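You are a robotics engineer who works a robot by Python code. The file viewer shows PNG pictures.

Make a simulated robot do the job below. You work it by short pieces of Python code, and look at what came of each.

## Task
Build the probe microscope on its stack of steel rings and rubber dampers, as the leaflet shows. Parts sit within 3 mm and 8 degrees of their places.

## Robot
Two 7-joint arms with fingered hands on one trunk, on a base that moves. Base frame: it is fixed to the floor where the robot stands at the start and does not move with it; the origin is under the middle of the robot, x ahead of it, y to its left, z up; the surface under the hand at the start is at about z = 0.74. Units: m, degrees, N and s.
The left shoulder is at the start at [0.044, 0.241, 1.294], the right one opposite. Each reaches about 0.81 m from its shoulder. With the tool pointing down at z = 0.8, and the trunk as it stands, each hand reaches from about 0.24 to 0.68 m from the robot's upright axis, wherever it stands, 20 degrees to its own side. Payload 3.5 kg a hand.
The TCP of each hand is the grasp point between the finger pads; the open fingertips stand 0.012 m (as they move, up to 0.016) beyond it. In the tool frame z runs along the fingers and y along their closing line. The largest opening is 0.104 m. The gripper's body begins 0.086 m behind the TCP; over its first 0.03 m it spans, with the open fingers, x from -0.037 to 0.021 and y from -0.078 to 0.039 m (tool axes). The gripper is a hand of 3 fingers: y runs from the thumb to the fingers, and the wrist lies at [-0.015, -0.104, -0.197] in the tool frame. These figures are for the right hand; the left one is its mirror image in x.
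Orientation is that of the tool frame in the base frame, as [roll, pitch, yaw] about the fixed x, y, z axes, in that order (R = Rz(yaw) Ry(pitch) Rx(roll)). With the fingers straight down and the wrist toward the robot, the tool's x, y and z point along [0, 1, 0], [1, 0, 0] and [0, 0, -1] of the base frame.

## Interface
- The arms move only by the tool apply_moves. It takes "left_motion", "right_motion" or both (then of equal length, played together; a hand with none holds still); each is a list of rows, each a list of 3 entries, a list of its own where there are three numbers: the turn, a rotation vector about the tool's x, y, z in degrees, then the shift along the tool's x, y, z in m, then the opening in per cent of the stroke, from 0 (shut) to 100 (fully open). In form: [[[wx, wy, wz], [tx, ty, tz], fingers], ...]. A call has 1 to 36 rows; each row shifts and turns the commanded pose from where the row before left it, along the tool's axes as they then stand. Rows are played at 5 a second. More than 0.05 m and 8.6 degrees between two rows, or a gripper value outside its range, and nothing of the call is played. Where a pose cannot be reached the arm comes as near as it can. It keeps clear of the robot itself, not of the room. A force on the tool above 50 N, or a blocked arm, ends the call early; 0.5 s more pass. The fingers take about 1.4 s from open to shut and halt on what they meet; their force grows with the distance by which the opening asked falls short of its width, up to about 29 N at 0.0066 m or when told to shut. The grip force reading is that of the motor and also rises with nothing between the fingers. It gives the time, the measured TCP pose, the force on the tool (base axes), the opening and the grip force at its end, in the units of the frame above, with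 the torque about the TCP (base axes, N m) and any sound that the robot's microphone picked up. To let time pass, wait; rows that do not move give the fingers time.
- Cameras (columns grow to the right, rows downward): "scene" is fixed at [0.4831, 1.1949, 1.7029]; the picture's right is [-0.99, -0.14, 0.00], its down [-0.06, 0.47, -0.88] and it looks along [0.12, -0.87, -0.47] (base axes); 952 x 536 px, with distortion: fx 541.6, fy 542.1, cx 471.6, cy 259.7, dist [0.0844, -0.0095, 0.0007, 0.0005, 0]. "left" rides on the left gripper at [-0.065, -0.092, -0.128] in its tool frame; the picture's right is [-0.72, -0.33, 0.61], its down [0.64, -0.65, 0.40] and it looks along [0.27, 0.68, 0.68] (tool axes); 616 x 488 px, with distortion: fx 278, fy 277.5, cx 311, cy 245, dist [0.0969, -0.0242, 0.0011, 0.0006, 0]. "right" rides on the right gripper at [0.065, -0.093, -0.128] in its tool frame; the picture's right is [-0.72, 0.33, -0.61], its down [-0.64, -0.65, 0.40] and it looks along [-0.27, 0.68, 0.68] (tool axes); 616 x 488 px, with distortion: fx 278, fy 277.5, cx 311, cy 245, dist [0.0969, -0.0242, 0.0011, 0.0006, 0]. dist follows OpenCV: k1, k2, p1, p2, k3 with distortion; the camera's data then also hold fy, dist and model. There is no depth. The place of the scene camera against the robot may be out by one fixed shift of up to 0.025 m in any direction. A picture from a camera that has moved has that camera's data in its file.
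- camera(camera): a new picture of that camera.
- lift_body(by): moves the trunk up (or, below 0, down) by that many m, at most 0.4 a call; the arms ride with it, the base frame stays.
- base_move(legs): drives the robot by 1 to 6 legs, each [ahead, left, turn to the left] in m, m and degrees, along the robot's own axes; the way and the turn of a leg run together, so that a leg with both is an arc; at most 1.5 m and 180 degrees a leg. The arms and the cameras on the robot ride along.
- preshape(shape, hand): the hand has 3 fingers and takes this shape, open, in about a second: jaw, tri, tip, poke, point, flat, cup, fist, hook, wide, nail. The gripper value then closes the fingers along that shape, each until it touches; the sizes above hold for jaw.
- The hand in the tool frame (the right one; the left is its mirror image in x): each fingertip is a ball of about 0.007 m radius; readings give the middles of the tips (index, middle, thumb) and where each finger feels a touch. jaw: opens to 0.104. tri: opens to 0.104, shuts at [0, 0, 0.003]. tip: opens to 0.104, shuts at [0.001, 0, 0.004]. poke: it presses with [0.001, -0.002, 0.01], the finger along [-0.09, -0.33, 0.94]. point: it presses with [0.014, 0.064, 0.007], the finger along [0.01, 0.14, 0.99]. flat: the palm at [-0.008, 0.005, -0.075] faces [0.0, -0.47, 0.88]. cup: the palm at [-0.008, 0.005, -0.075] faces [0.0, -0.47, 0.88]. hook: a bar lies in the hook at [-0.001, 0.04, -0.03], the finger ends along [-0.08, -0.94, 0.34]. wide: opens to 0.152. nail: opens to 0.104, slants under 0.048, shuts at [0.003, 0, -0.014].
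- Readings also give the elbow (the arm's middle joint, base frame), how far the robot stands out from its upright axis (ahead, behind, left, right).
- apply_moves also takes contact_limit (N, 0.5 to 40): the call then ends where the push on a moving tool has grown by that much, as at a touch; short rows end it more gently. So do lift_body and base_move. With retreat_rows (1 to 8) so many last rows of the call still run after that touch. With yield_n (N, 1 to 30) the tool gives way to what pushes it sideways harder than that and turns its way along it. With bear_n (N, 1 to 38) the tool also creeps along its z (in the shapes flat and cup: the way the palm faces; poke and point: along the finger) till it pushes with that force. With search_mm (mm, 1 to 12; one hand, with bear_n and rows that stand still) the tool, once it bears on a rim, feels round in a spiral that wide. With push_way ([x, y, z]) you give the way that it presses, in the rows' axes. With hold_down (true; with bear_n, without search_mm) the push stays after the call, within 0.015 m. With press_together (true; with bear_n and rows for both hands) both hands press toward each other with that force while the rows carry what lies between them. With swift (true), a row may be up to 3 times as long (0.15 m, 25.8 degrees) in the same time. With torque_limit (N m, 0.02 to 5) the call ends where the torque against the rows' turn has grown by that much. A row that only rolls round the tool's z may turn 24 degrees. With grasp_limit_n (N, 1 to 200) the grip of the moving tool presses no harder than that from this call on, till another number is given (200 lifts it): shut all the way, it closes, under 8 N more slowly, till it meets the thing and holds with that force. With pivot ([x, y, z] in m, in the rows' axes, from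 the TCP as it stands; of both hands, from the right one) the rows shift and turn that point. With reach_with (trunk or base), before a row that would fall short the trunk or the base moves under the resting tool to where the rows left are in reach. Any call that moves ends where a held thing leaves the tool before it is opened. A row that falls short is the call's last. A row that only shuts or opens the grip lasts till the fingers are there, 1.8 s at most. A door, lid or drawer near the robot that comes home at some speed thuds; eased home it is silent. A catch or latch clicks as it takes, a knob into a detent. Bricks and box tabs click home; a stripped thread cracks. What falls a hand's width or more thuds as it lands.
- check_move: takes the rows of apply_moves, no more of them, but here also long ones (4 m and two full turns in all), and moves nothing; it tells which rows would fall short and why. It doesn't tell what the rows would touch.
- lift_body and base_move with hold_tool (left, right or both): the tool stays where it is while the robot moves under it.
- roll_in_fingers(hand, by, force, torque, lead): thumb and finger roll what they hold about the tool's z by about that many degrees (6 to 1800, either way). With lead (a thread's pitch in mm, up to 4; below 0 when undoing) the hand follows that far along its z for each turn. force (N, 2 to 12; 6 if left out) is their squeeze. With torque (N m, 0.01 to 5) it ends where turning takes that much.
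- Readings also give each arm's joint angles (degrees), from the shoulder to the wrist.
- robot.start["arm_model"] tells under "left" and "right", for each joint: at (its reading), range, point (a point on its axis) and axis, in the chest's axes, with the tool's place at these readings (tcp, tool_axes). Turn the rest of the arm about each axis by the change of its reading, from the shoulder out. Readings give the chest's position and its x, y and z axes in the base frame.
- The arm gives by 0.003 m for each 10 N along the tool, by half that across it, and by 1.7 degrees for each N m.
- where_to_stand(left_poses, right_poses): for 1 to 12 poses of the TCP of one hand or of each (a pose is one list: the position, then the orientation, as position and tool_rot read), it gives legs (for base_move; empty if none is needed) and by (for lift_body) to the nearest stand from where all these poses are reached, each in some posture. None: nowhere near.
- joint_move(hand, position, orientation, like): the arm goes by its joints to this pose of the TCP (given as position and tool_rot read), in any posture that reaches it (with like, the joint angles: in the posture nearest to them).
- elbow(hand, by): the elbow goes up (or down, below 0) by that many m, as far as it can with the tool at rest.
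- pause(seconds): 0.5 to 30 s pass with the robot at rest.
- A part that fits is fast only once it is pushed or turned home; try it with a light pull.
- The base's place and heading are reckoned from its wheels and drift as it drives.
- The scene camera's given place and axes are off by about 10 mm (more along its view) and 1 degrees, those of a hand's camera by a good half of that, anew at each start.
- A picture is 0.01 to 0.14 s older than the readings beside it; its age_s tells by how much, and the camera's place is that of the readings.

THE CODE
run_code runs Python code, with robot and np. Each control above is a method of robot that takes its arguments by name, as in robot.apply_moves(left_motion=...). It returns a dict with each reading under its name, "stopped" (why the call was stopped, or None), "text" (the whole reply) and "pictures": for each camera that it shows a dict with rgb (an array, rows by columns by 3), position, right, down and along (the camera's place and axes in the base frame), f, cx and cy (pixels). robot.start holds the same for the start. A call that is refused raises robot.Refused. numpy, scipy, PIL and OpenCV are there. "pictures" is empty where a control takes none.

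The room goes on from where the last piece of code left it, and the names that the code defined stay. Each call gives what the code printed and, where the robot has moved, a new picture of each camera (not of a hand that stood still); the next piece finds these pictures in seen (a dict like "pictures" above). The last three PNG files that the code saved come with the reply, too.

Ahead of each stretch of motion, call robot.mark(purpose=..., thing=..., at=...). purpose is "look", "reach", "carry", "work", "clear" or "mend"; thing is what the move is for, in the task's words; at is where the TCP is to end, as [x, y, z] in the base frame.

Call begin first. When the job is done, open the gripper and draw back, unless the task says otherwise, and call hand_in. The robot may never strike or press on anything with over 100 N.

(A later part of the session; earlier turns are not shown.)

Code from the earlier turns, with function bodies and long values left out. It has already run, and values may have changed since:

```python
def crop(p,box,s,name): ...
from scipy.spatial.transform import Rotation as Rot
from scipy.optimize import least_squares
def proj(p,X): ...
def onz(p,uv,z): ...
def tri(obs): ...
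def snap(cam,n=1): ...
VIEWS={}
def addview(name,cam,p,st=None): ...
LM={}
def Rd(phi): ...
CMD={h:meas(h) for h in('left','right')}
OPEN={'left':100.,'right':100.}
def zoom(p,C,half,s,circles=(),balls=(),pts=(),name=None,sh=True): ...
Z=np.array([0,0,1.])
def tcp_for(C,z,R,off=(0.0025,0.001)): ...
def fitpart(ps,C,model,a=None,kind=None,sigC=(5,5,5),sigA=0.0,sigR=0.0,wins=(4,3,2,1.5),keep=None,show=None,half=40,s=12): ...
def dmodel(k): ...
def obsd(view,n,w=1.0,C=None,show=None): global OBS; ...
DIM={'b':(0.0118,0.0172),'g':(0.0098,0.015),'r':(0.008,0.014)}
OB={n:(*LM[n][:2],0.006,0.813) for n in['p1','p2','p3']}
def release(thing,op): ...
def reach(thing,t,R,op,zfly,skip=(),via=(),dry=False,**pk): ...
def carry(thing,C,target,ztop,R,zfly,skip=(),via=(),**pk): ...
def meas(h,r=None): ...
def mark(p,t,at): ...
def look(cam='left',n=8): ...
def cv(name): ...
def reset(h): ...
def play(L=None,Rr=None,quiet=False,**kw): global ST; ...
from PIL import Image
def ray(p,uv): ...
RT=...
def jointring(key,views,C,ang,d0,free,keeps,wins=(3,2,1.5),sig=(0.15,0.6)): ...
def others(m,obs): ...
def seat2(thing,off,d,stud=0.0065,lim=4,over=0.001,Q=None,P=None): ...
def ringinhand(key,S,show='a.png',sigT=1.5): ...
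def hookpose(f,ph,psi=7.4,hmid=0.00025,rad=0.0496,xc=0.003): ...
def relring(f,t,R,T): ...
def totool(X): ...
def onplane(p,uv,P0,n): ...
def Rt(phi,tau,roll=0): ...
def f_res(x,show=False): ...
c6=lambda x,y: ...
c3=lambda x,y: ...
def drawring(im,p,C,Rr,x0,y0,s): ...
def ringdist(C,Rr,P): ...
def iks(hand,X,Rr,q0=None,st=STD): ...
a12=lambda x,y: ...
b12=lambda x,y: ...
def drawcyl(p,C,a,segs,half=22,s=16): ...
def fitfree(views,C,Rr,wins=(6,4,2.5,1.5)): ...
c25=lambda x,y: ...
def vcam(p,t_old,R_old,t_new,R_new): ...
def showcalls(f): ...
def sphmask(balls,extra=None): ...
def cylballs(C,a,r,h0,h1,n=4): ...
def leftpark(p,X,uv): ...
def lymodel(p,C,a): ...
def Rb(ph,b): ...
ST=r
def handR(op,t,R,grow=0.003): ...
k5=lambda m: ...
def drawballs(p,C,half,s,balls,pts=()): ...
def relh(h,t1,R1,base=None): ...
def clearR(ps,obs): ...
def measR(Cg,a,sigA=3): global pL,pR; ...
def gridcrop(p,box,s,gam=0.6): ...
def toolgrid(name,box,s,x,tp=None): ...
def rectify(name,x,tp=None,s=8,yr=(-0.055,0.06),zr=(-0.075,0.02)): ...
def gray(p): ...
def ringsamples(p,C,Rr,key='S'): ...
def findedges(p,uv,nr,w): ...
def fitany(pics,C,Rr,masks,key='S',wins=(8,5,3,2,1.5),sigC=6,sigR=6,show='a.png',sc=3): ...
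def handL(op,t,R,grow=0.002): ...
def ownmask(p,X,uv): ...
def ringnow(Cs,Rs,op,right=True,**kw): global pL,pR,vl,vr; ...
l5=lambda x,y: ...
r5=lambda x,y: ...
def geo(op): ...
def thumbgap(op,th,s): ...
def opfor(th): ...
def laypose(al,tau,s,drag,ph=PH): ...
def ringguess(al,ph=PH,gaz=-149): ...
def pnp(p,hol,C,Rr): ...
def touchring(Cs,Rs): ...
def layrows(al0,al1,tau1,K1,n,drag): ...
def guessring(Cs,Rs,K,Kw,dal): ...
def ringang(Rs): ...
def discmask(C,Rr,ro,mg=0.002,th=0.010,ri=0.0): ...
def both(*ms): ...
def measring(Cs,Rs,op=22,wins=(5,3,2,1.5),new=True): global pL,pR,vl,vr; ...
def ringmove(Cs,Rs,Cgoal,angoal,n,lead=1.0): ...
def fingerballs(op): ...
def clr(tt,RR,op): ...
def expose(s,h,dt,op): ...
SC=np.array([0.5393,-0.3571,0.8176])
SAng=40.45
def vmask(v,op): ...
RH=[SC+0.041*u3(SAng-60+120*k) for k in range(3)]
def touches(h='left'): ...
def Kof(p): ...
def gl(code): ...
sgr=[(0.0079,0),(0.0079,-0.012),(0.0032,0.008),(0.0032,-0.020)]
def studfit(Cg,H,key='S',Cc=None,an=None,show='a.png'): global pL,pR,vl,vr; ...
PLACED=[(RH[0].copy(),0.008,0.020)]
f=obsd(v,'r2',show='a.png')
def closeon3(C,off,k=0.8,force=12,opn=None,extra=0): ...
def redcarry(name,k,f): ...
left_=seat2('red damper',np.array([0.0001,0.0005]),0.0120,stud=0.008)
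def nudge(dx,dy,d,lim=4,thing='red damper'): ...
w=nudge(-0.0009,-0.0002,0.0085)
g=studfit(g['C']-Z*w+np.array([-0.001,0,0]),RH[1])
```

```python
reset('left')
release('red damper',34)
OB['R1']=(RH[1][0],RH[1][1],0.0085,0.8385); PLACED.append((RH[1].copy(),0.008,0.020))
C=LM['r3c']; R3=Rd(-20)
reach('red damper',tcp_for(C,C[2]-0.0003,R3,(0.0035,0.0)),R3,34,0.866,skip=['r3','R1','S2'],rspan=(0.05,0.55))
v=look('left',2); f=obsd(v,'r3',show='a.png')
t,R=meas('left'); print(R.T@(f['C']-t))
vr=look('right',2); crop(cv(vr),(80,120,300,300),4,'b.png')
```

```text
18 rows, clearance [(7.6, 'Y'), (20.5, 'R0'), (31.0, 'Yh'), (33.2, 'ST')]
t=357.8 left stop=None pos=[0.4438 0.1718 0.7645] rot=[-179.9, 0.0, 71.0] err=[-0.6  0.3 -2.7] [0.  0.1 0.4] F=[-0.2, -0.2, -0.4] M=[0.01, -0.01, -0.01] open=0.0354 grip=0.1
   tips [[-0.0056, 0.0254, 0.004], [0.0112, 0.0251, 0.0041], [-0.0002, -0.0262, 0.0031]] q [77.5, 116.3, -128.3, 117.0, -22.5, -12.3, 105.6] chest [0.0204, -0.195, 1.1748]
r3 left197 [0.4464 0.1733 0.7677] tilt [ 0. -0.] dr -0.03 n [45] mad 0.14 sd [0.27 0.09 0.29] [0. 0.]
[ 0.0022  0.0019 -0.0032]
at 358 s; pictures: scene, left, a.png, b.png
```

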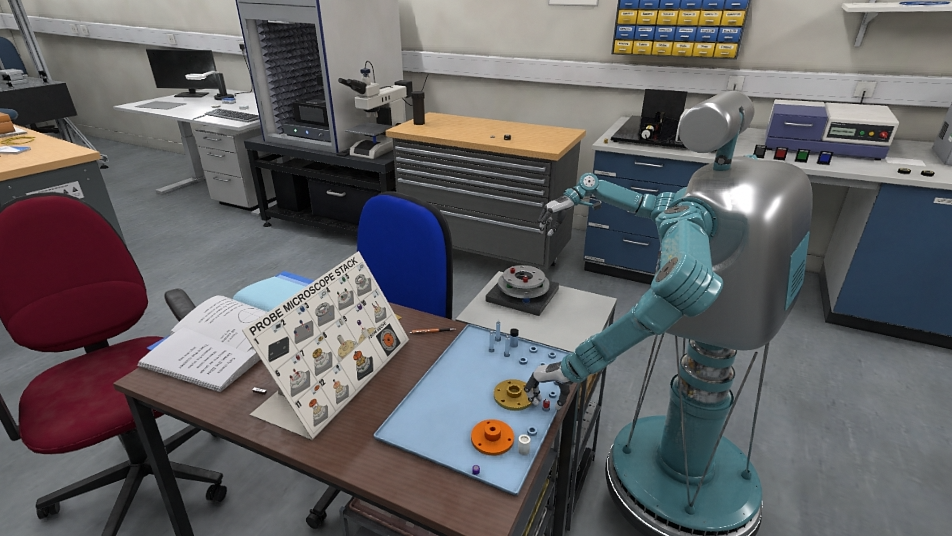

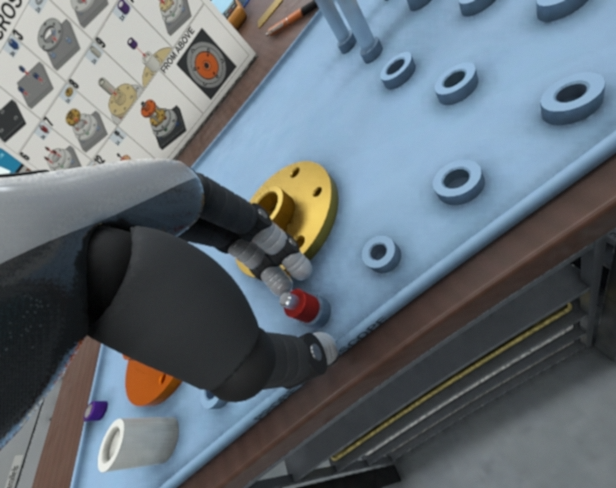

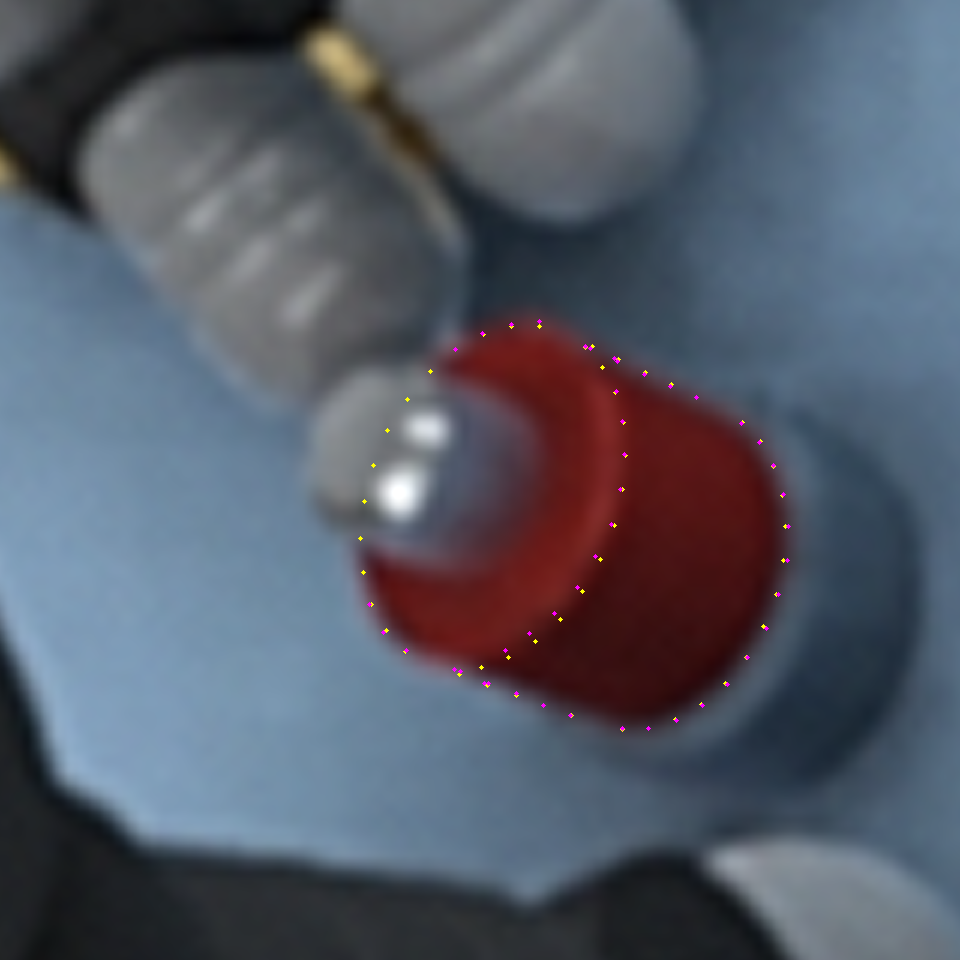

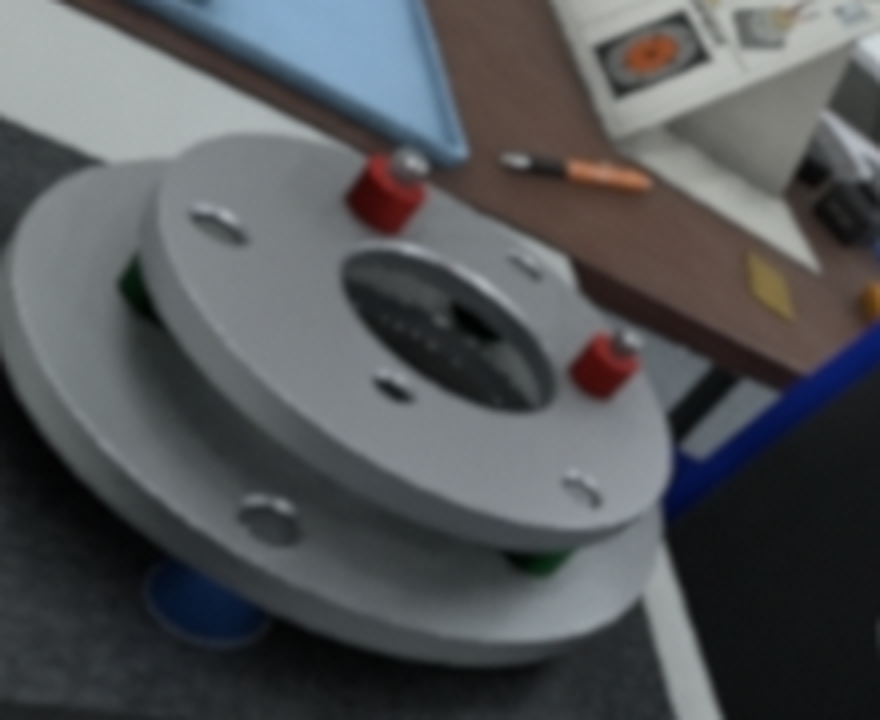

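```python
def redcarry(name,k,f):
    closeon3(f['C'],(0.0035,0.0,0.0),0.85)
    OB.pop(name,None); reset('left')
    t,R=meas('left')
    Cn=t+R@np.array([0.0048,0.0,0.0005])
    Cg=carry('red damper',Cn,RH[k],RH[k][2]+0.0125+0.0140,Rd(-62),0.872,skip=['ST','S2'])
    return studfit(Cg,RH[k])
g=redcarry('r3',2,f)
```

```text
t=359.6 left stop=None pos=[0.4444 0.1695 0.767 ] rot=[-179.9, 0.0, 71.0] err=[-0.4 -0.4 -1.1] [0.2 0.1 0.3] F=[0.8, 0.4, -0.1] M=[-0.01, -0.06, -0.01] open=0.0071 grip=7.9
   tips [[-0.0063, 0.0076, 0.0046], [0.0107, 0.0101, 0.005], [-0.0003, -0.0137, 0.0029]] q [76.1, 116.2, -126.9, 117.5, -21.7, -12.7, 105.3] chest [0.0206, -0.1949, 1.1748]
   > left_touch: [[-0.0024, 0.0046, 0.0039], [0.0082, 0.0065, 0.0049], [0.0013, -0.0082, 0.0033]]
20 rows, clearance [(21.2, 'Y'), (25.1, 'R1'), (43.2, 'Yh'), (45.1, 'R0')]
t=363.3 left stop=stopped in row 15 (left hand): the held thing left the tool; the commanded pose is now the measured one pos=[ 0.4842 -0.2279  0.8744] rot=[179.9, -0.1, 35.1] err=[-19.7 158.1  29.8] [-0.  -0.1  6.5] F=[-0.3, -1.1, -0.6] M=[0.01, 0.0, 0.01] open=0.0 grip=2.0
   tips [[-0.0065, 0.004, 0.0042], [0.0113, 0.0034, 0.0035], [-0.0002, -0.0073, 0.002]] q [34.2, 48.4, -33.4, 125.8, 41.9, -76.5, 25.7] chest [0.0203, -0.1952, 1.1752]
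   > heard: thud
left199 [-0.08 -0.08 -0.13] [0.  0.1 0.2] mad 0.11 cf:-0.7 cn:-0.0 i1f:-0.7 i1n:-0.4 o0f:-0.1 o0n:-0.4 o1f:-0.1 o1n:0.1 o2f:0.2 o2n:-0.2 of:-0.0 on:0.0
right200 [0.   0.08 0.03] [-0.5  0.3  0.7] mad 0.27 cf:-2.4 cn:-0.0 i1f:-1.7 i1n:-0.1 o0f:-1.7 o0n:-0.0 o1f:-1.3 o1n:-0.1 o2f:-1.5 o2n:-0.1 of:0.0 on:0.4
[ 0.5393 -0.3571  0.8176] 40.45 {'ro': np.float64(69.49), 'ri': np.float64(30.11), 'ho': np.float64(5.7), 'hi': np.float64(4.62), 'Ro': np.float64(57.0), 'Ri': np.float64(40.99), 'e_on': np.float64(-0.31), 'e_f': np.float64(0.1)}
Traceback (most recent call last):
  File "code213", line 6, in studfit
    g=measheld(key,SC if Cc is None else Cc,SAng if an is None else an,Cg,'r',0.012,H,stud=0.008,show=None)
  File "code119", line 18, in measheld
    g=fitpart([pL,pR],Cp,dmodel(k),kind=k,sigA=sigA,sigC=(3,3,1.5),keep=nofinger,sigR=0.15,show=show); pr(g); print('  top',(g['C']-tgt)*1e3,'tip',(g['C']-g['a']*(h+stud)-tgt)*1e3); return g
  File "code23", line 51, in fitpart
    o=least_squares(f,x,x_scale=np.r_[[1e-3]*3,.02,.02,1e-3]); x=o.x
  File "code23", line 50, in f
    r=np.concatenate(r); return np.r_[r/np.sqrt(np.sqrt(1+(r/(win*0.8))**2)*np.sqrt(1+(r/(win*2))**2)),x/sg]
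ValueError: need at least one array to concatenate
at 363 s; pictures: scene, left
```

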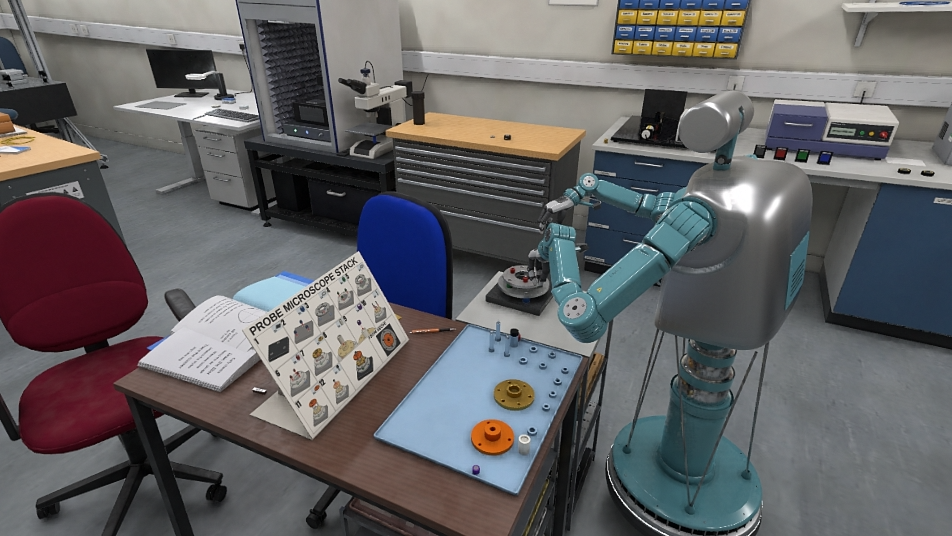

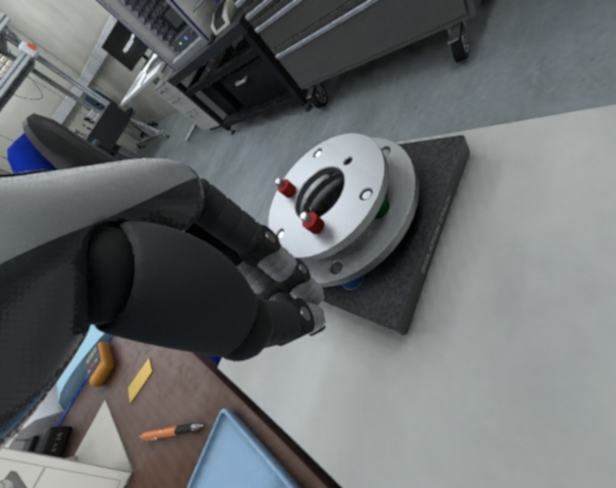

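```python
import inspect
reset('left')
ps_=snap('scene',8); pl_=snap('left',6); pr_=snap('right',6)
Image.fromarray(ps_['rgb']).resize((1428,804),Image.LANCZOS).save('a.png')
Image.fromarray(pl_['rgb']).resize((1232,976),Image.LANCZOS).save('b.png')
Image.fromarray(pr_['rgb']).resize((1232,976),Image.LANCZOS).save('c.png')
print(meas('left'),meas('right'))
print(ST['text'])
```

```text
(array([ 0.4842, -0.2279,  0.8744]), array([[ 0.8243,  0.5661,  0.0024],
       [ 0.5661, -0.8243, -0.0005],
       [ 0.0017,  0.0017, -1.    ]])) (array([ 0.477 , -0.528 ,  0.8999]), array([[-0.5903,  0.7394,  0.3238],
       [ 0.8072,  0.539 ,  0.2408],
       [ 0.0035,  0.4035, -0.915 ]]))
time_s: 363.3
left_position: [0.4767, -0.2232, 0.8744]
left_tool_rot: [179.9, -0.1, 35.1]
left_force: [-0.3, -1.1, -0.6]
left_moment: [0.01, 0.0, 0.01]
left_opening: 0.0
left_finger_force: 2.0
left_shape: jaw
left_fingertips: [[-0.0065, 0.004, 0.0042], [0.0113, 0.0034, 0.0035], [-0.0002, -0.0073, 0.002]]
left_joint angles: [34.2, 48.4, -33.4, 125.8, 41.9, -76.5, 25.7]
left_elbow: [0.3664, 0.1298, 0.9894]
right_position: [0.4727, -0.5234, 0.8999]
right_tool_rot: [156.2, -0.2, 126.8]
right_force: [-0.4, 0.0, -0.6]
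right_moment: [-0.02, -0.01, 0.0]
right_opening: 0.0236
right_finger_force: 0.2
right_shape: tip
right_fingertips: [[-0.0001, 0.0191, 0.0045], [-0.0093, -0.0038, -0.0472], [-0.0004, -0.0199, 0.0034]]
right_joint angles: [53.7, 17.5, -30.7, 73.4, 77.5, -62.3, -48.4]
right_elbow: [0.0708, -0.5916, 0.9849]
left joints allow a turn about the tool's z of: [210.0, -50.0]
trunk travel left (down, up): [-0.269, 0.485]
robot x, y, heading: [-0.0256, -0.1682, -30.3]
stands out: [0.641, 0.24, 0.531, 0.39]
chest position: [0.0203, -0.1952, 1.1752]
chest axes: [[0.8527, -0.4993, -0.1535], [0.5053, 0.8629, 0.0003], [0.1323, -0.0778, 0.9881]]
heard: thud
stopped in row 15 (left hand): the held thing left the tool; the commanded pose is now the measured one
at 363 s; pictures: a.png, b.png, c.png
```

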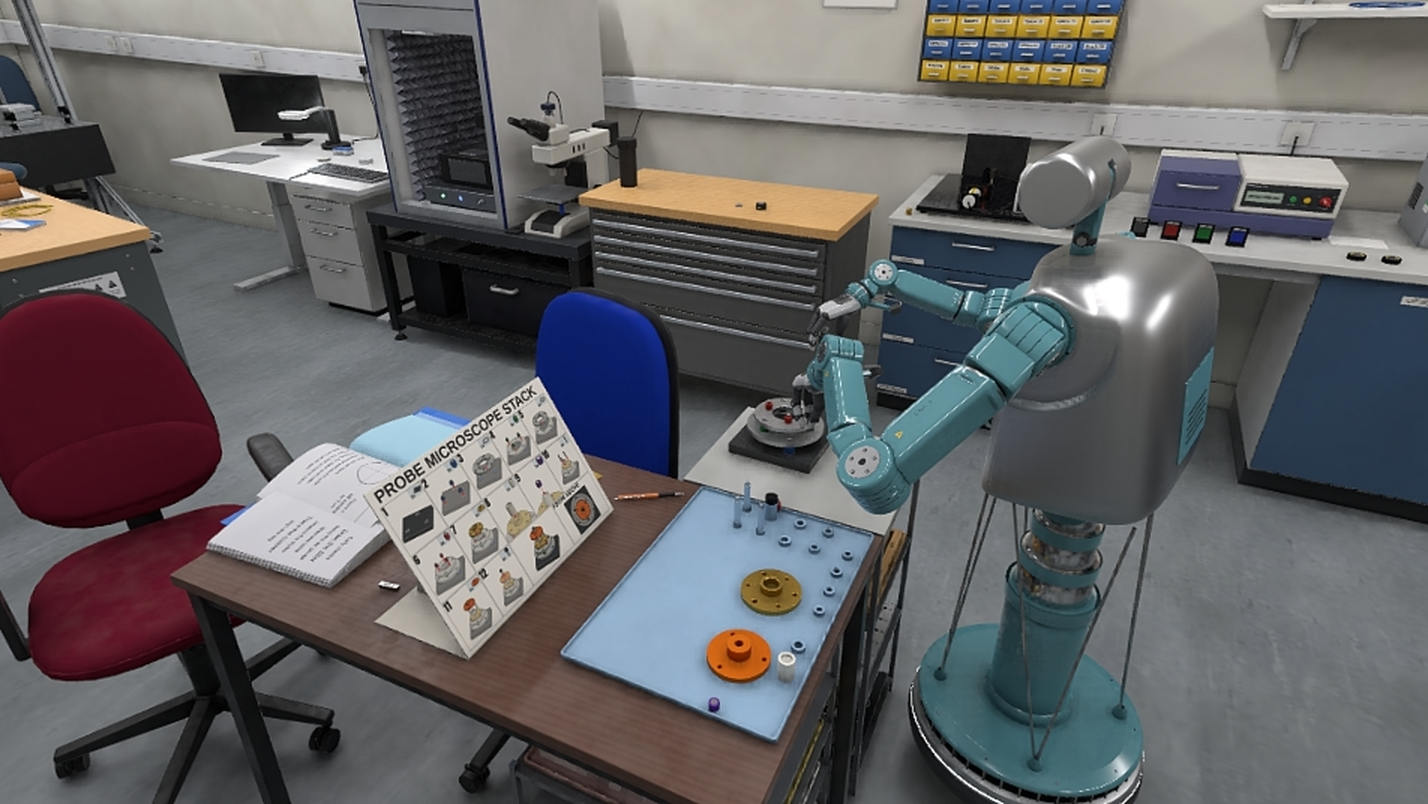

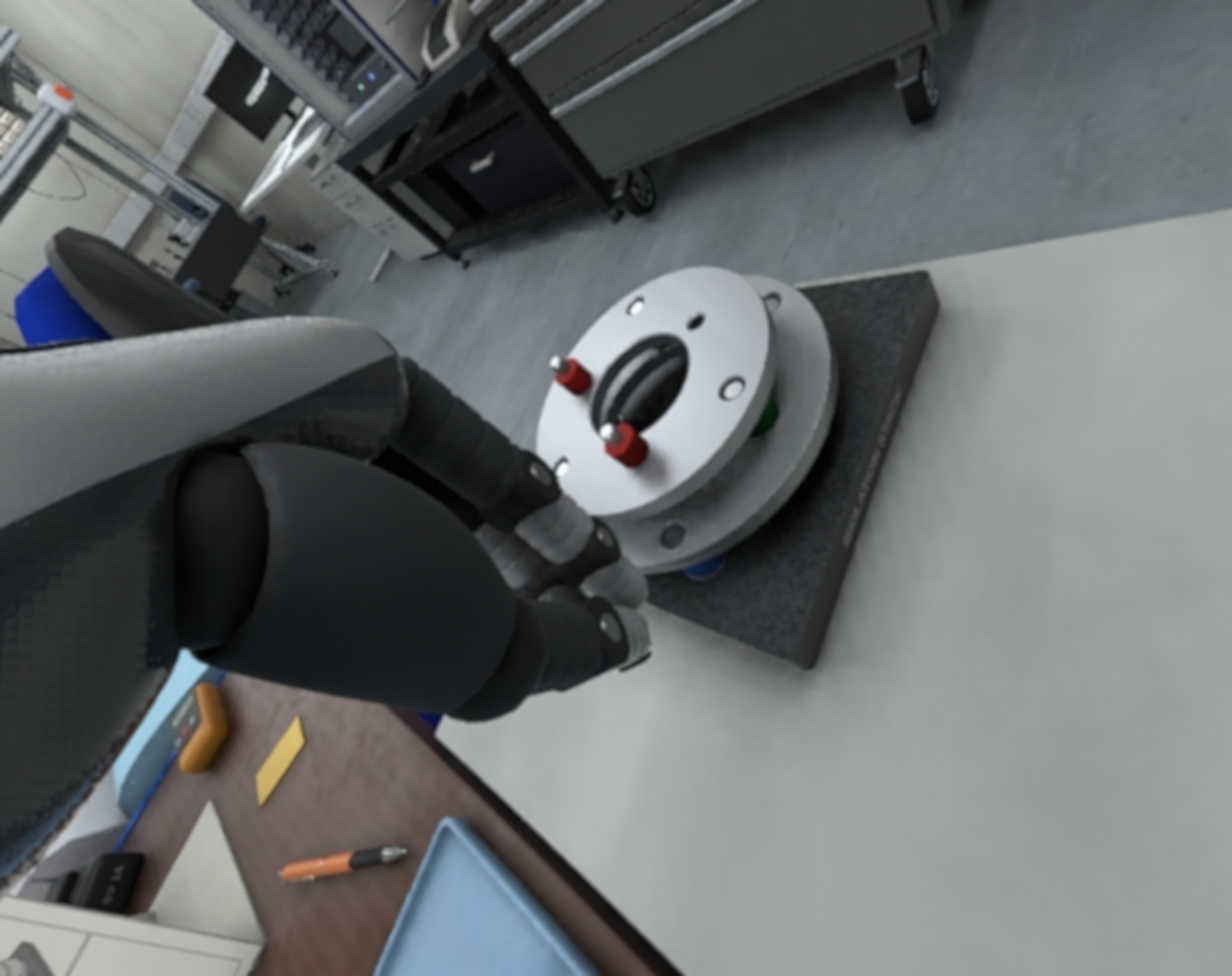

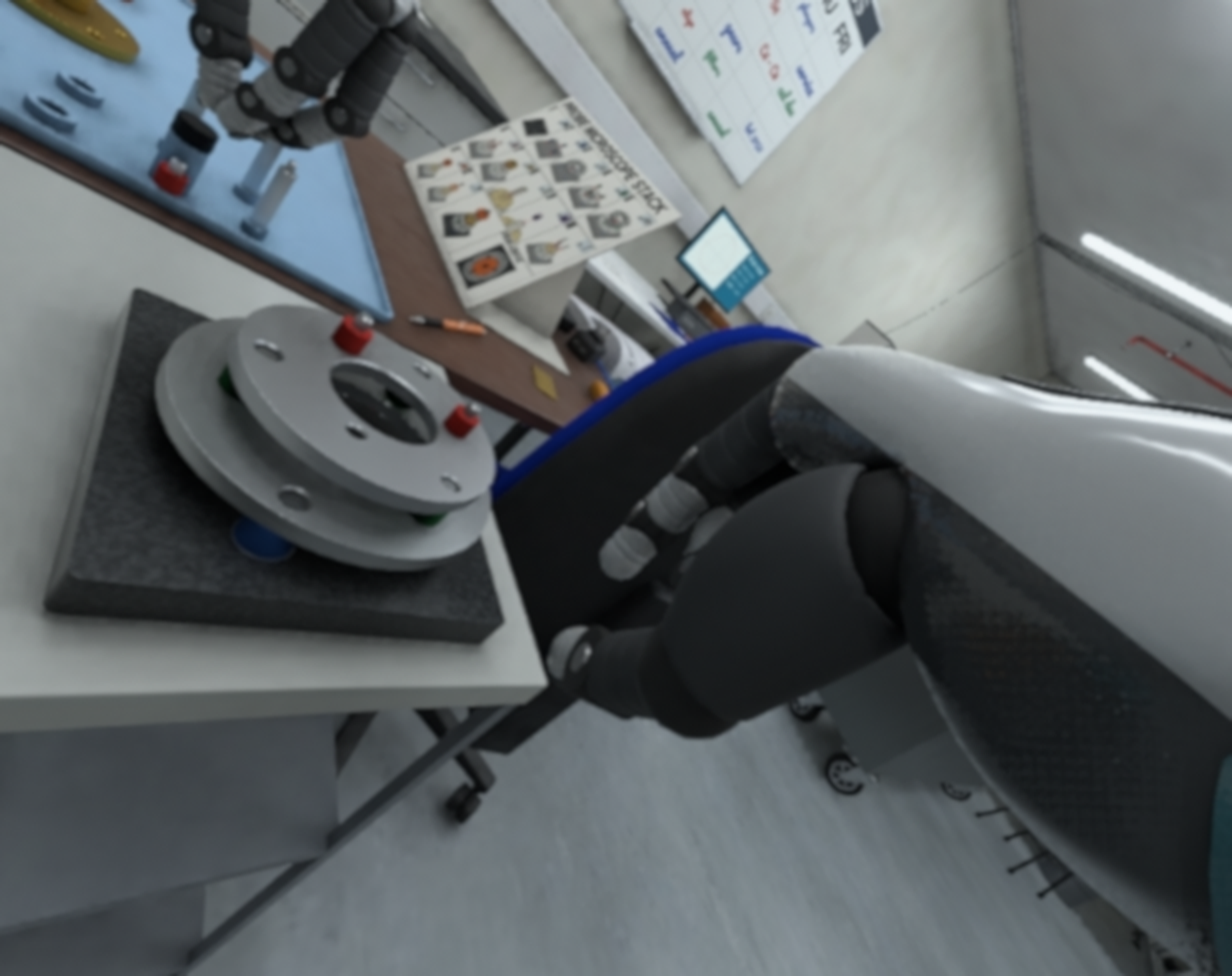

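```python
ps_=snap('scene',24); pr_=snap('right',24)
crop(pr_,(40,35,170,135),9,'a.png'); crop(ps_,(480,310,560,370),14,'b.png')
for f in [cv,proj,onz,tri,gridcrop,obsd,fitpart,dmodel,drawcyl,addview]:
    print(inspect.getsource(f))
print(DIM); print({k:np.round(v,4) for k,v in LM.items()}); print(OB)
```

```text
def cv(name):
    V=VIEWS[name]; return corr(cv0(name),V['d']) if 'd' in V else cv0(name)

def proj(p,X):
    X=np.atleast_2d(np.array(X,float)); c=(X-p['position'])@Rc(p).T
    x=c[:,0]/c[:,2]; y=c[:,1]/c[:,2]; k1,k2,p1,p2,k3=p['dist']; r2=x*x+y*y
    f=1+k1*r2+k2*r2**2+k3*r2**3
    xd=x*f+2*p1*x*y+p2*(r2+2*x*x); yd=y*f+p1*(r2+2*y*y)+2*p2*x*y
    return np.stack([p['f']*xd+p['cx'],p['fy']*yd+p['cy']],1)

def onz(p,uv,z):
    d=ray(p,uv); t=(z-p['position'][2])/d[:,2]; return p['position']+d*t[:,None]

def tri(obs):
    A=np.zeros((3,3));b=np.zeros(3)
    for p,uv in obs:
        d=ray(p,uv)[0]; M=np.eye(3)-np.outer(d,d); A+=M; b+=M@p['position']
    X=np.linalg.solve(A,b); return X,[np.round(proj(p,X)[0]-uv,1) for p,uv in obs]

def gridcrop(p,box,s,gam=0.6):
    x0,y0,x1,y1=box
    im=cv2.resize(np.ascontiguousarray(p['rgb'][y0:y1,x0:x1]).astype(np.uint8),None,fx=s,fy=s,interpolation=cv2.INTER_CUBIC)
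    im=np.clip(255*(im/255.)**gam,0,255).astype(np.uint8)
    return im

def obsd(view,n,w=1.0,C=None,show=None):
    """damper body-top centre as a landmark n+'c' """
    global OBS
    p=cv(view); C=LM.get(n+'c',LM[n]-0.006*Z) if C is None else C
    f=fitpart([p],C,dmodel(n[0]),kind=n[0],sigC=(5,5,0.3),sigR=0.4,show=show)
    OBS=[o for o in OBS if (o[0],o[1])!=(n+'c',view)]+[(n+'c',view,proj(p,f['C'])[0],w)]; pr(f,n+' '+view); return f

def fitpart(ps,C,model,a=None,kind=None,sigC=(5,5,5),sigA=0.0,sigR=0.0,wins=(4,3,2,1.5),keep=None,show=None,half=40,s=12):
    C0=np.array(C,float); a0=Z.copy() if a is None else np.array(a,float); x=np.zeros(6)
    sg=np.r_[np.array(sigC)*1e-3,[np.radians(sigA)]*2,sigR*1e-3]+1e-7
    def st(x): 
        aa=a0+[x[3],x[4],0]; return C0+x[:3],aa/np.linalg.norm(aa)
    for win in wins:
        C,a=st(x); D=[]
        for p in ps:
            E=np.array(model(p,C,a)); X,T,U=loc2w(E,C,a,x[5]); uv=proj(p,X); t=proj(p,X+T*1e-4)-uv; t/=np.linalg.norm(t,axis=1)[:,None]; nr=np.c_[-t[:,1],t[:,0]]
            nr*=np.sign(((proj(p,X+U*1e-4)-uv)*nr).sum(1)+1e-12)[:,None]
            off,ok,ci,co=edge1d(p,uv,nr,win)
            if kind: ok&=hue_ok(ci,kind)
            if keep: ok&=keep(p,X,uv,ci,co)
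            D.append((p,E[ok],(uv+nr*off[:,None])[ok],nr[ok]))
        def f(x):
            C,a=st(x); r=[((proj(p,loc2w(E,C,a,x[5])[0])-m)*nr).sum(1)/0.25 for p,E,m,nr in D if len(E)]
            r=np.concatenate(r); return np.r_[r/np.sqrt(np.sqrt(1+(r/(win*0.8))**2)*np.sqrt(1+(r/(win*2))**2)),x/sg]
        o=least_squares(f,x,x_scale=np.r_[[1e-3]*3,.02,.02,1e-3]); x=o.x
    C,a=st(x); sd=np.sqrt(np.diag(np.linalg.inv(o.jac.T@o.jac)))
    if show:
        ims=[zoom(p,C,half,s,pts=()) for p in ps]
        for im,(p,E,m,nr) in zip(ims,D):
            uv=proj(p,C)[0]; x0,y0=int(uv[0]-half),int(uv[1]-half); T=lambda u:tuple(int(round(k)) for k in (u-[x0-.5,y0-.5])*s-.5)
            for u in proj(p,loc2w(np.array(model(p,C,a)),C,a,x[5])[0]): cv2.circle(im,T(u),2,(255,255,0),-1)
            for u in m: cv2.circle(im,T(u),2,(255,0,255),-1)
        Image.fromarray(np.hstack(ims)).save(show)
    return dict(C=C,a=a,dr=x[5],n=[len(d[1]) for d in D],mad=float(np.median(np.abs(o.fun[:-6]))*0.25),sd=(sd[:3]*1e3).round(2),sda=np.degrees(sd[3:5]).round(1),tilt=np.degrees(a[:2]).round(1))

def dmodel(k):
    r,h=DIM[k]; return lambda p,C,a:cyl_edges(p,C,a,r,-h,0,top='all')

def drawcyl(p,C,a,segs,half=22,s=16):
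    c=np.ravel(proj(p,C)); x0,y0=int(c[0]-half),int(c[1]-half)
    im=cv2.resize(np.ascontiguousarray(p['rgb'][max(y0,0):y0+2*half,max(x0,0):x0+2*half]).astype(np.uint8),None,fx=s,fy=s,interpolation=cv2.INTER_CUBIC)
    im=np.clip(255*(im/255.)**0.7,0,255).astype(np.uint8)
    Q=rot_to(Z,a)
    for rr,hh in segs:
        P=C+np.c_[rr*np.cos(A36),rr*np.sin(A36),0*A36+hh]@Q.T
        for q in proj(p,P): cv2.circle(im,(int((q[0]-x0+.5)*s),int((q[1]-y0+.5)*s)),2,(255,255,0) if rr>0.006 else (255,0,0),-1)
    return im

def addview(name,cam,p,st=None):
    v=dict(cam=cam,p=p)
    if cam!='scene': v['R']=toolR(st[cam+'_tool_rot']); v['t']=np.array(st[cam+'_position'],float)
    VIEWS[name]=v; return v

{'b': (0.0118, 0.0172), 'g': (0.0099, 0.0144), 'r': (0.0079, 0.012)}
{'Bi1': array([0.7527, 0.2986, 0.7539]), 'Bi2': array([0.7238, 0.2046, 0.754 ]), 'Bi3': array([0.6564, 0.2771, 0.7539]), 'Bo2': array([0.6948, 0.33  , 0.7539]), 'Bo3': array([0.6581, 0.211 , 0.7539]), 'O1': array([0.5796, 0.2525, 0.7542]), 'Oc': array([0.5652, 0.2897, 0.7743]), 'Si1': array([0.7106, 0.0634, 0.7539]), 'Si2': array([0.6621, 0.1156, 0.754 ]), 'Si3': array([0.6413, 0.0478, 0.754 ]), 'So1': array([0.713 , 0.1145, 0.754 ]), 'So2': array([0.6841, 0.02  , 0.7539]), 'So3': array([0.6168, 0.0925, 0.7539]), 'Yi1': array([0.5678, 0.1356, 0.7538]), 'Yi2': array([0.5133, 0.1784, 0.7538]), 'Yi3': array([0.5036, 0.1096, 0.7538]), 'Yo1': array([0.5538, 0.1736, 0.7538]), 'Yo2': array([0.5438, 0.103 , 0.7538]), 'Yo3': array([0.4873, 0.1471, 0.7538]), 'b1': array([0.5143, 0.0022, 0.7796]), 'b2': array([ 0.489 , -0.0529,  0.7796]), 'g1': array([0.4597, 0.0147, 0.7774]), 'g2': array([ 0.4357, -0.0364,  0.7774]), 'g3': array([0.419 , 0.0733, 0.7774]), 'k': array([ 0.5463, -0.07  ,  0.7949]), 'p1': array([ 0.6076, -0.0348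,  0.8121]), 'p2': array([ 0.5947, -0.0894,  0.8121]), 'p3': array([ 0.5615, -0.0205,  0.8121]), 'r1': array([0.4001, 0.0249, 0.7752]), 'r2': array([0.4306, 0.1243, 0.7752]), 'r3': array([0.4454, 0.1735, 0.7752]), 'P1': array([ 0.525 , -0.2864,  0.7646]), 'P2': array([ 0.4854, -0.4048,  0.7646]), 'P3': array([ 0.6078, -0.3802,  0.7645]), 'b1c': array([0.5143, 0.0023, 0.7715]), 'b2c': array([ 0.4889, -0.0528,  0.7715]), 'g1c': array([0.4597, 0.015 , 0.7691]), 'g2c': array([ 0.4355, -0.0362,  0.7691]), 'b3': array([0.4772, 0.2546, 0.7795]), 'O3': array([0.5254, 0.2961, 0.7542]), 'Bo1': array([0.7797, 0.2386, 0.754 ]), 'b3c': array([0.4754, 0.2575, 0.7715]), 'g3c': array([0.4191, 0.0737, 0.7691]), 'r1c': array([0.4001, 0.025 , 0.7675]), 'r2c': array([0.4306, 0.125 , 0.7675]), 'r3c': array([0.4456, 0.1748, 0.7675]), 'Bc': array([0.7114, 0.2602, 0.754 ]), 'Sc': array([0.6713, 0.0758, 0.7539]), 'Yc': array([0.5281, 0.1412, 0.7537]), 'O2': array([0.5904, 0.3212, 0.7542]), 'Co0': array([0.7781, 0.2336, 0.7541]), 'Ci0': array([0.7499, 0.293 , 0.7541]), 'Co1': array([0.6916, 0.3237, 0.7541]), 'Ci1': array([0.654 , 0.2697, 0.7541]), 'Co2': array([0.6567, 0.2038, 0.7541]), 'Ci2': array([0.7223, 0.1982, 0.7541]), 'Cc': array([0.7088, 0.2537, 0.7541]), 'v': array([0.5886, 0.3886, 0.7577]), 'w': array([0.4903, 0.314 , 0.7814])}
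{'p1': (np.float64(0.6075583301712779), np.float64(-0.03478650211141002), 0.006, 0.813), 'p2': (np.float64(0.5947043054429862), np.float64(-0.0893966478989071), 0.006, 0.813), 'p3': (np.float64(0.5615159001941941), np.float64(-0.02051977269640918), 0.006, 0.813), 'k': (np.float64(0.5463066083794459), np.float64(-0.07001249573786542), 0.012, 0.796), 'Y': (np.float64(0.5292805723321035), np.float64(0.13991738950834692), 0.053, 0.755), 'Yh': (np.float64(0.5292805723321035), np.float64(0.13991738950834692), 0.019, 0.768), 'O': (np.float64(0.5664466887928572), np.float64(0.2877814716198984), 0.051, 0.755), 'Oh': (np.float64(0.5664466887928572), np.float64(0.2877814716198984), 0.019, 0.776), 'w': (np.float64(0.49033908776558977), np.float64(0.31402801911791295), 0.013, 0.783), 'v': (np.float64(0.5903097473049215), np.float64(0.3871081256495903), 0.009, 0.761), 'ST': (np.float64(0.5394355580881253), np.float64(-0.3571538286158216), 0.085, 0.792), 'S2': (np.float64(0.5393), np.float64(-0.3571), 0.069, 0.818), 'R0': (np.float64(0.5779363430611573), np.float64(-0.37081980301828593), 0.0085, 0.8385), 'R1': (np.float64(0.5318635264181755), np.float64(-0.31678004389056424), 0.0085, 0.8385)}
at 363 s; pictures: a.png, b.png
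```

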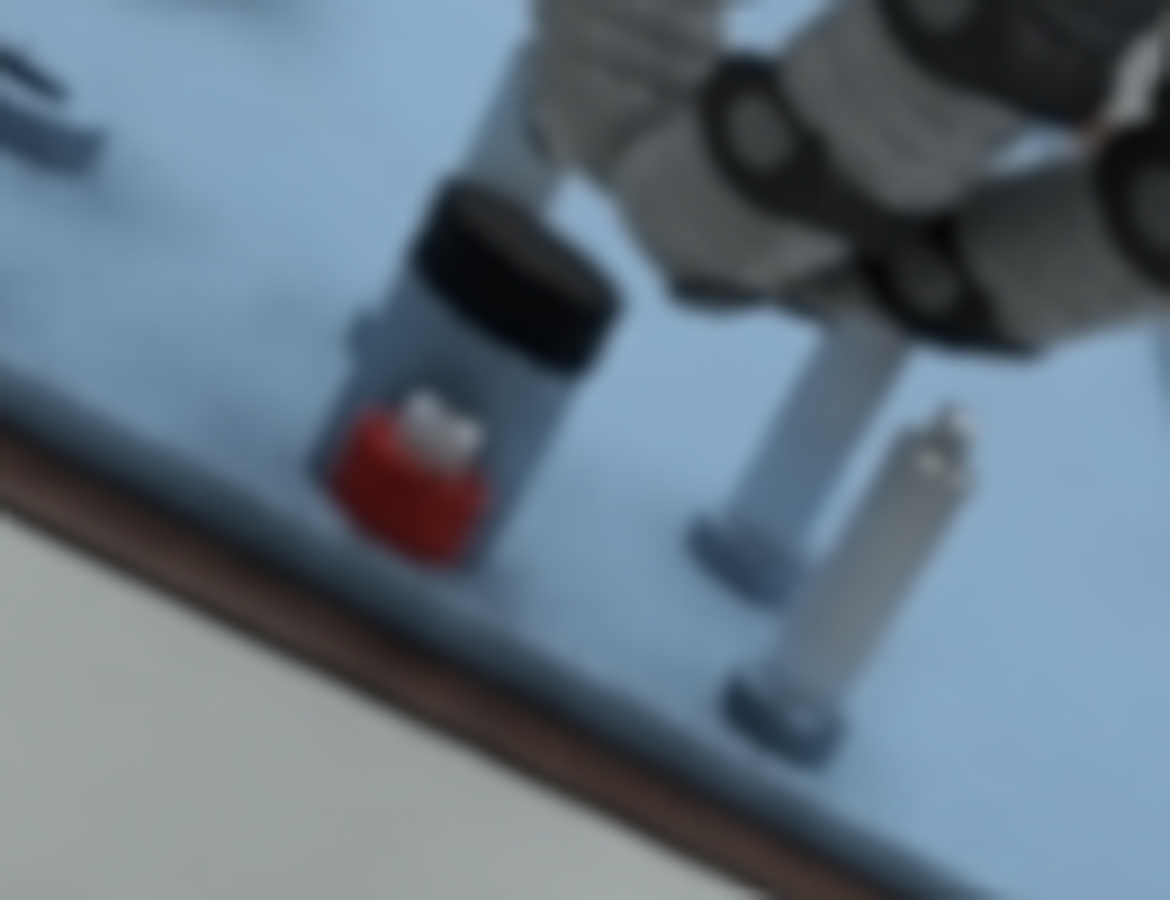

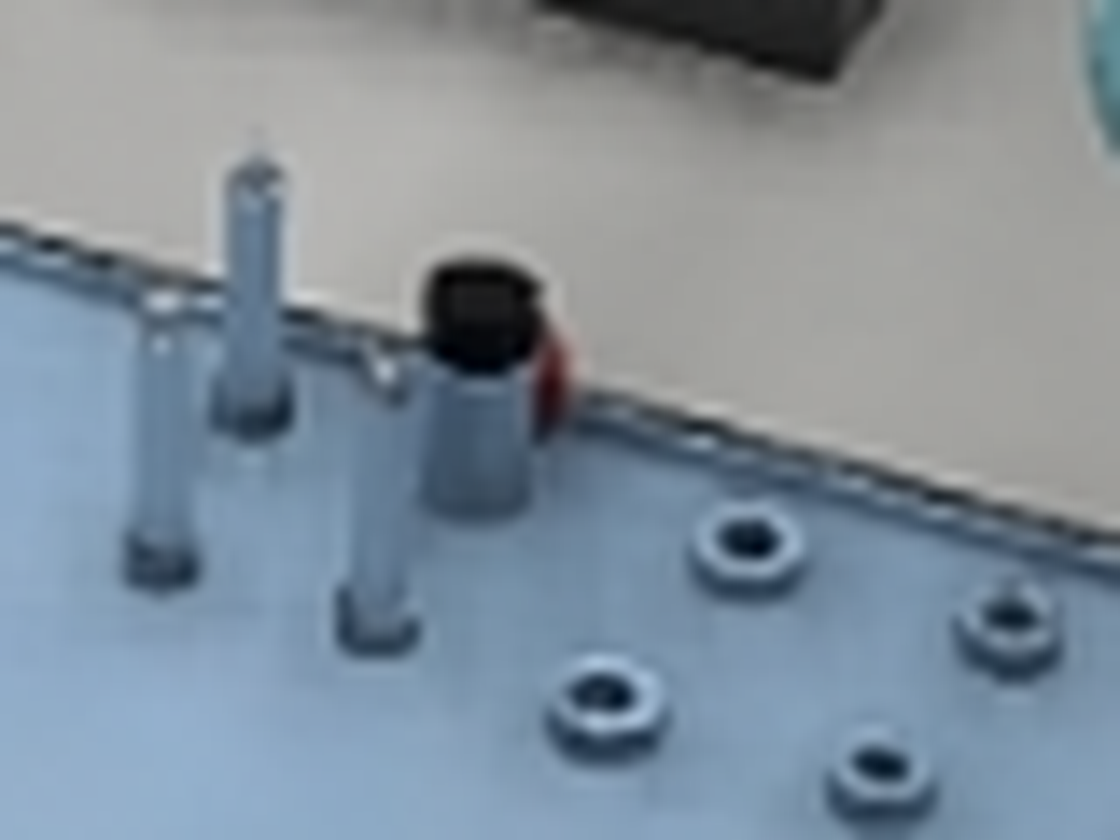

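```python
vr=look('right',24); vs=look('scene',24); print(vr,vs, [ (k,VIEWS[k].get('d')) for k in list(VIEWS)[-8:]])
```

```text
right201 scene202 [('left195', array([-0.0018, -0.0011, -0.0025, -0.0007, -0.0005,  0.0017])), ('right196', array([ 0.0005, -0.0004,  0.0004,  0.    ,  0.0006, -0.0003])), ('left197', None), ('right198', None), ('left199', array([-0.0014, -0.0014, -0.0022,  0.    ,  0.0001,  0.0002])), ('right200', array([ 0.    ,  0.0014,  0.0005, -0.0005,  0.0003,  0.0007])), ('right201', None), ('scene202', None)]
at 363 s; pictures: none, as the robot has not moved
```

```python
pR=cv(vr); pS=cv(vs)
for n in ['k','p1','p2','p3']:
    print(n,proj(pR,LM[n]).round(1),proj(pS,LM[n]).round(1))
print(sgr)
```

```text
k [[96.9 61.2]] [[513.6 330.8]]
p1 [[138.9  63.1]] [[491.  331.1]]
p2 [[144.4  80. ]] [[497.7 320.5]]
p3 [[102.1  37. ]] [[506.8 335.6]]
[(0.0079, 0), (0.0079, -0.012), (0.0032, 0.008), (0.0032, -0.02)]
at 363 s; pictures: none, as the robot has not moved
```

```python
# register right view on known landmarks: stack + probe knob + post tips
km=others(lambda p,X,uv:np.ones(len(uv),bool),PLACED)
jointring('S',[vr],SC,SAng,RT['S'],{},[km]); pR=cv(vr)
for n in ['k','p1','p2','p3']: print(n,proj(pR,LM[n]).round(1))
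K=LM['k']
ims=[]
for p,h,s in((pR,40,11),(pS,20,22)):
    ims.append(zoom(p,K-0.02*Z,h,s,circles=[(K,0.011),(K-0.012*Z,0.011),(np.r_[K[:2],0.745],0.0105),(LM['p2'],0.002),(np.r_[LM['p2'][:2],0.745],0.008),(np.r_[LM['p3'][:2],0.745],0.008)]))
Image.fromarray(np.hstack(ims)).save('a.png')
X,e=tri([(pR,np.array([40+415/9-.5,35+490/9-.5])),(pS,np.array([480+520/14-.5,310+370/14-.5]))]); print(X,e)
print(onz(pR,np.array([[40+415/9-.5,35+490/9-.5]]),0.759))
```

```text
right201 [0.01 0.09 0.02] [-0.5  0.3  0.7] mad 0.27 cf:-2.4 cn:0.0 i1f:-1.8 i1n:-0.1 o0f:-1.5 o0n:-0.1 o1f:-1.4 o1n:-0.2 o2f:-1.5 o2n:-0.3 of:0.1 on:0.4
[ 0.5393 -0.3571  0.8176] 40.45 {'ro': np.float64(69.49), 'ri': np.float64(30.11), 'ho': np.float64(5.7), 'hi': np.float64(4.62), 'Ro': np.float64(57.0), 'Ri': np.float64(40.99), 'e_on': np.float64(-0.31), 'e_f': np.float64(0.1)}
k [[97.6 60.7]]
p1 [[139.6  62.7]]
p2 [[145.1  79.6]]
p3 [[102.8  36.5]]
[ 0.538  -0.0942  0.7603] [array([0.4, 0.1]), array([0.1, 0.1])]
[[ 0.5387 -0.0918  0.759 ]]
at 363 s; pictures: a.png
```

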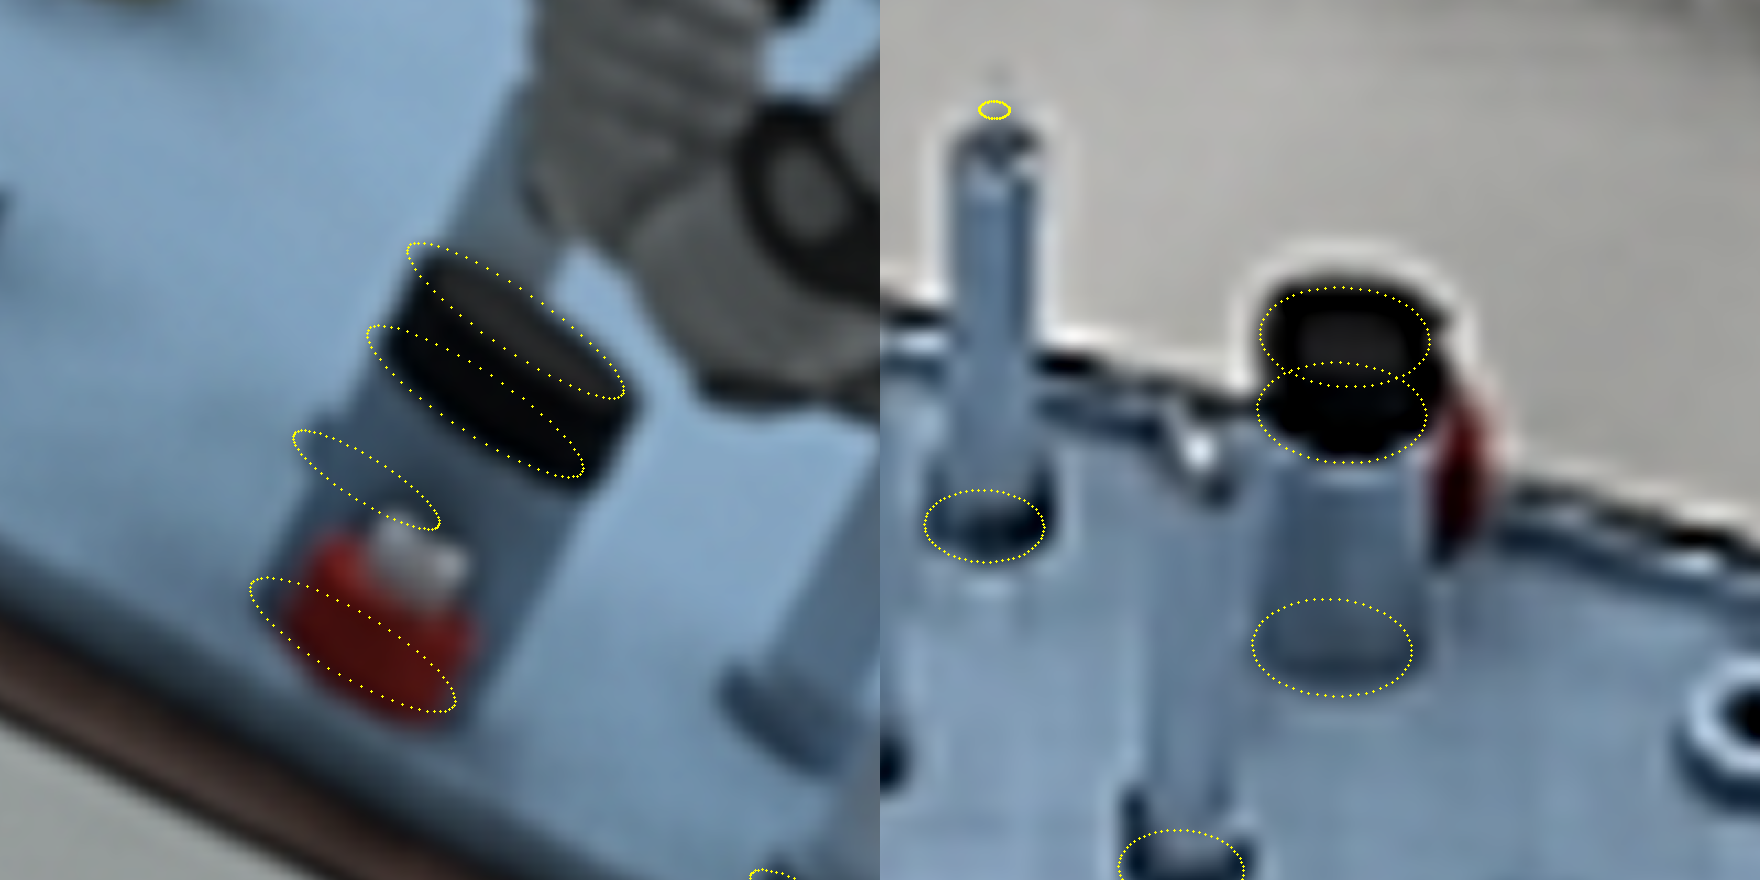

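```python
# local shift of the right view so that the probe knob matches
def rend(p,box,C,a,ss=4):
    x0,y0,x1,y1=box; uu,vv=np.meshgrid(x0-.5+(np.arange((x1-x0)*ss)+.5)/ss,y0-.5+(np.arange((y1-y0)*ss)+.5)/ss)
    key=(id(p),box,ss)
    if key not in RC: RC[key]=ray(p,np.c_[uu.ravel(),vv.ravel()])
    D=RC[key]; o=p['position']
    def cyl(r,z0,z1):
        oc=o-C; da=D@a; oa=oc@a; Dp=D-da[:,None]*a; op=oc-oa*a
        A=(Dp**2).sum(1); B=Dp@op; c=op@op-r*r; disc=B*B-A*c; ok=disc>0; s=np.sqrt(np.maximum(disc,0)); t0=(-B-s)/A; t1=(-B+s)/A
        ta=(z0-oa)/da; tb=(z1-oa)/da; lo=np.maximum(t0,np.minimum(ta,tb)); hi=np.minimum(t1,np.maximum(ta,tb)); return np.where(ok&(lo<hi),lo,np.inf),np.minimum(ta,tb)>t0
    tb,cap=cyl(0.0079,-0.012,0); ts,_=cyl(0.0037,-0.02,0.008)
    sh=uu.shape; f=lambda m:m.reshape(sh).astype(np.float32).reshape(y1-y0,ss,x1-x0,ss).mean((1,3))
    return f((tb<ts)&~cap),f((tb<ts)&cap),f((ts<tb)&((o+D*np.where(np.isfinite(ts),ts,0)[:,None]-C)@a>0))
RC={}
box=(70,70,102,104); I=pR['rgb'][box[1]:box[3],box[0]:box[2]].astype(float)
from scipy.ndimage import gaussian_filter as gf
def cost(x,ret=False):
    a=Rot.from_rotvec([x[3],x[4],0]).apply(Z); Cm=np.array([0.538,-0.0935,0.7595])+x[:3]; C=Cm+0.006*a
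    m=[gf(k,x[5]) for k in rend(pR,box,C,a,6)]; bg=1-sum(m); yy,xx=np.mgrid[:I.shape[0],:I.shape[1]]/32.
    w=gf(sum(m),1.5)>0.12
    A=np.stack(m+[bg,bg*xx,bg*yy],-1); co,*_=np.linalg.lstsq(A[W0],I[W0],rcond=None); E=(A@co-I)
    if ret: return C,a,A@co,co
    return np.r_[E[W0].ravel()/6,x[2]/0.001]
a0=Z; m=rend(pR,box,np.array([0.538,-0.0935,0.7655]),Z); W0=gf(sum(m),1.5)>0.1
for t0 in(0,0.3,0.6):
    o=least_squares(cost,[0,0,0,t0,-t0*0.33,1.0],x_scale=[1e-3]*3+[.05,.05,.2],diff_step=None,jac=lambda x:np.stack([(cost(x+e)-cost(x-e))/(2*e.sum()) for e in np.diag([2e-4]*3+[.02,.02,.05])],1))
    C,a,im,co=cost(o.x,True); print(round(o.cost,1),C.round(4),a.round(3),'tilt',np.degrees(np.arccos(a[2])).round(1),'az',np.degrees(np.arctan2(a[1],a[0])).round(0),o.x[5].round(2))
Image.fromarray(np.clip(np.hstack([I,im]),0,255).astype(np.uint8)).resize((1280,680),Image.BICUBIC).save('a.png')
Cd,ad=C,a
# tray rim line in the right picture
for uv in[(40,77),(100,110),(130,127)]: print(onz(pR,np.array([uv],float),0.750).round(4))
```

```text
990.2 [ 0.5334 -0.1024  0.7696] [0.039 0.07  0.997] tilt 4.6 az 61.0 1.35
986.2 [ 0.5352 -0.0985  0.7678] [0.036 0.064 0.997] tilt 4.2 az 60.0 1.39
989.1 [ 0.5315 -0.1067  0.7715] [0.037 0.082 0.996] tilt 5.2 az 66.0 1.46
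[[ 0.4945 -0.095   0.75  ]]
[[ 0.5515 -0.116   0.75  ]]
[[ 0.5858 -0.1302  0.75  ]]
at 363 s; pictures: a.png
```

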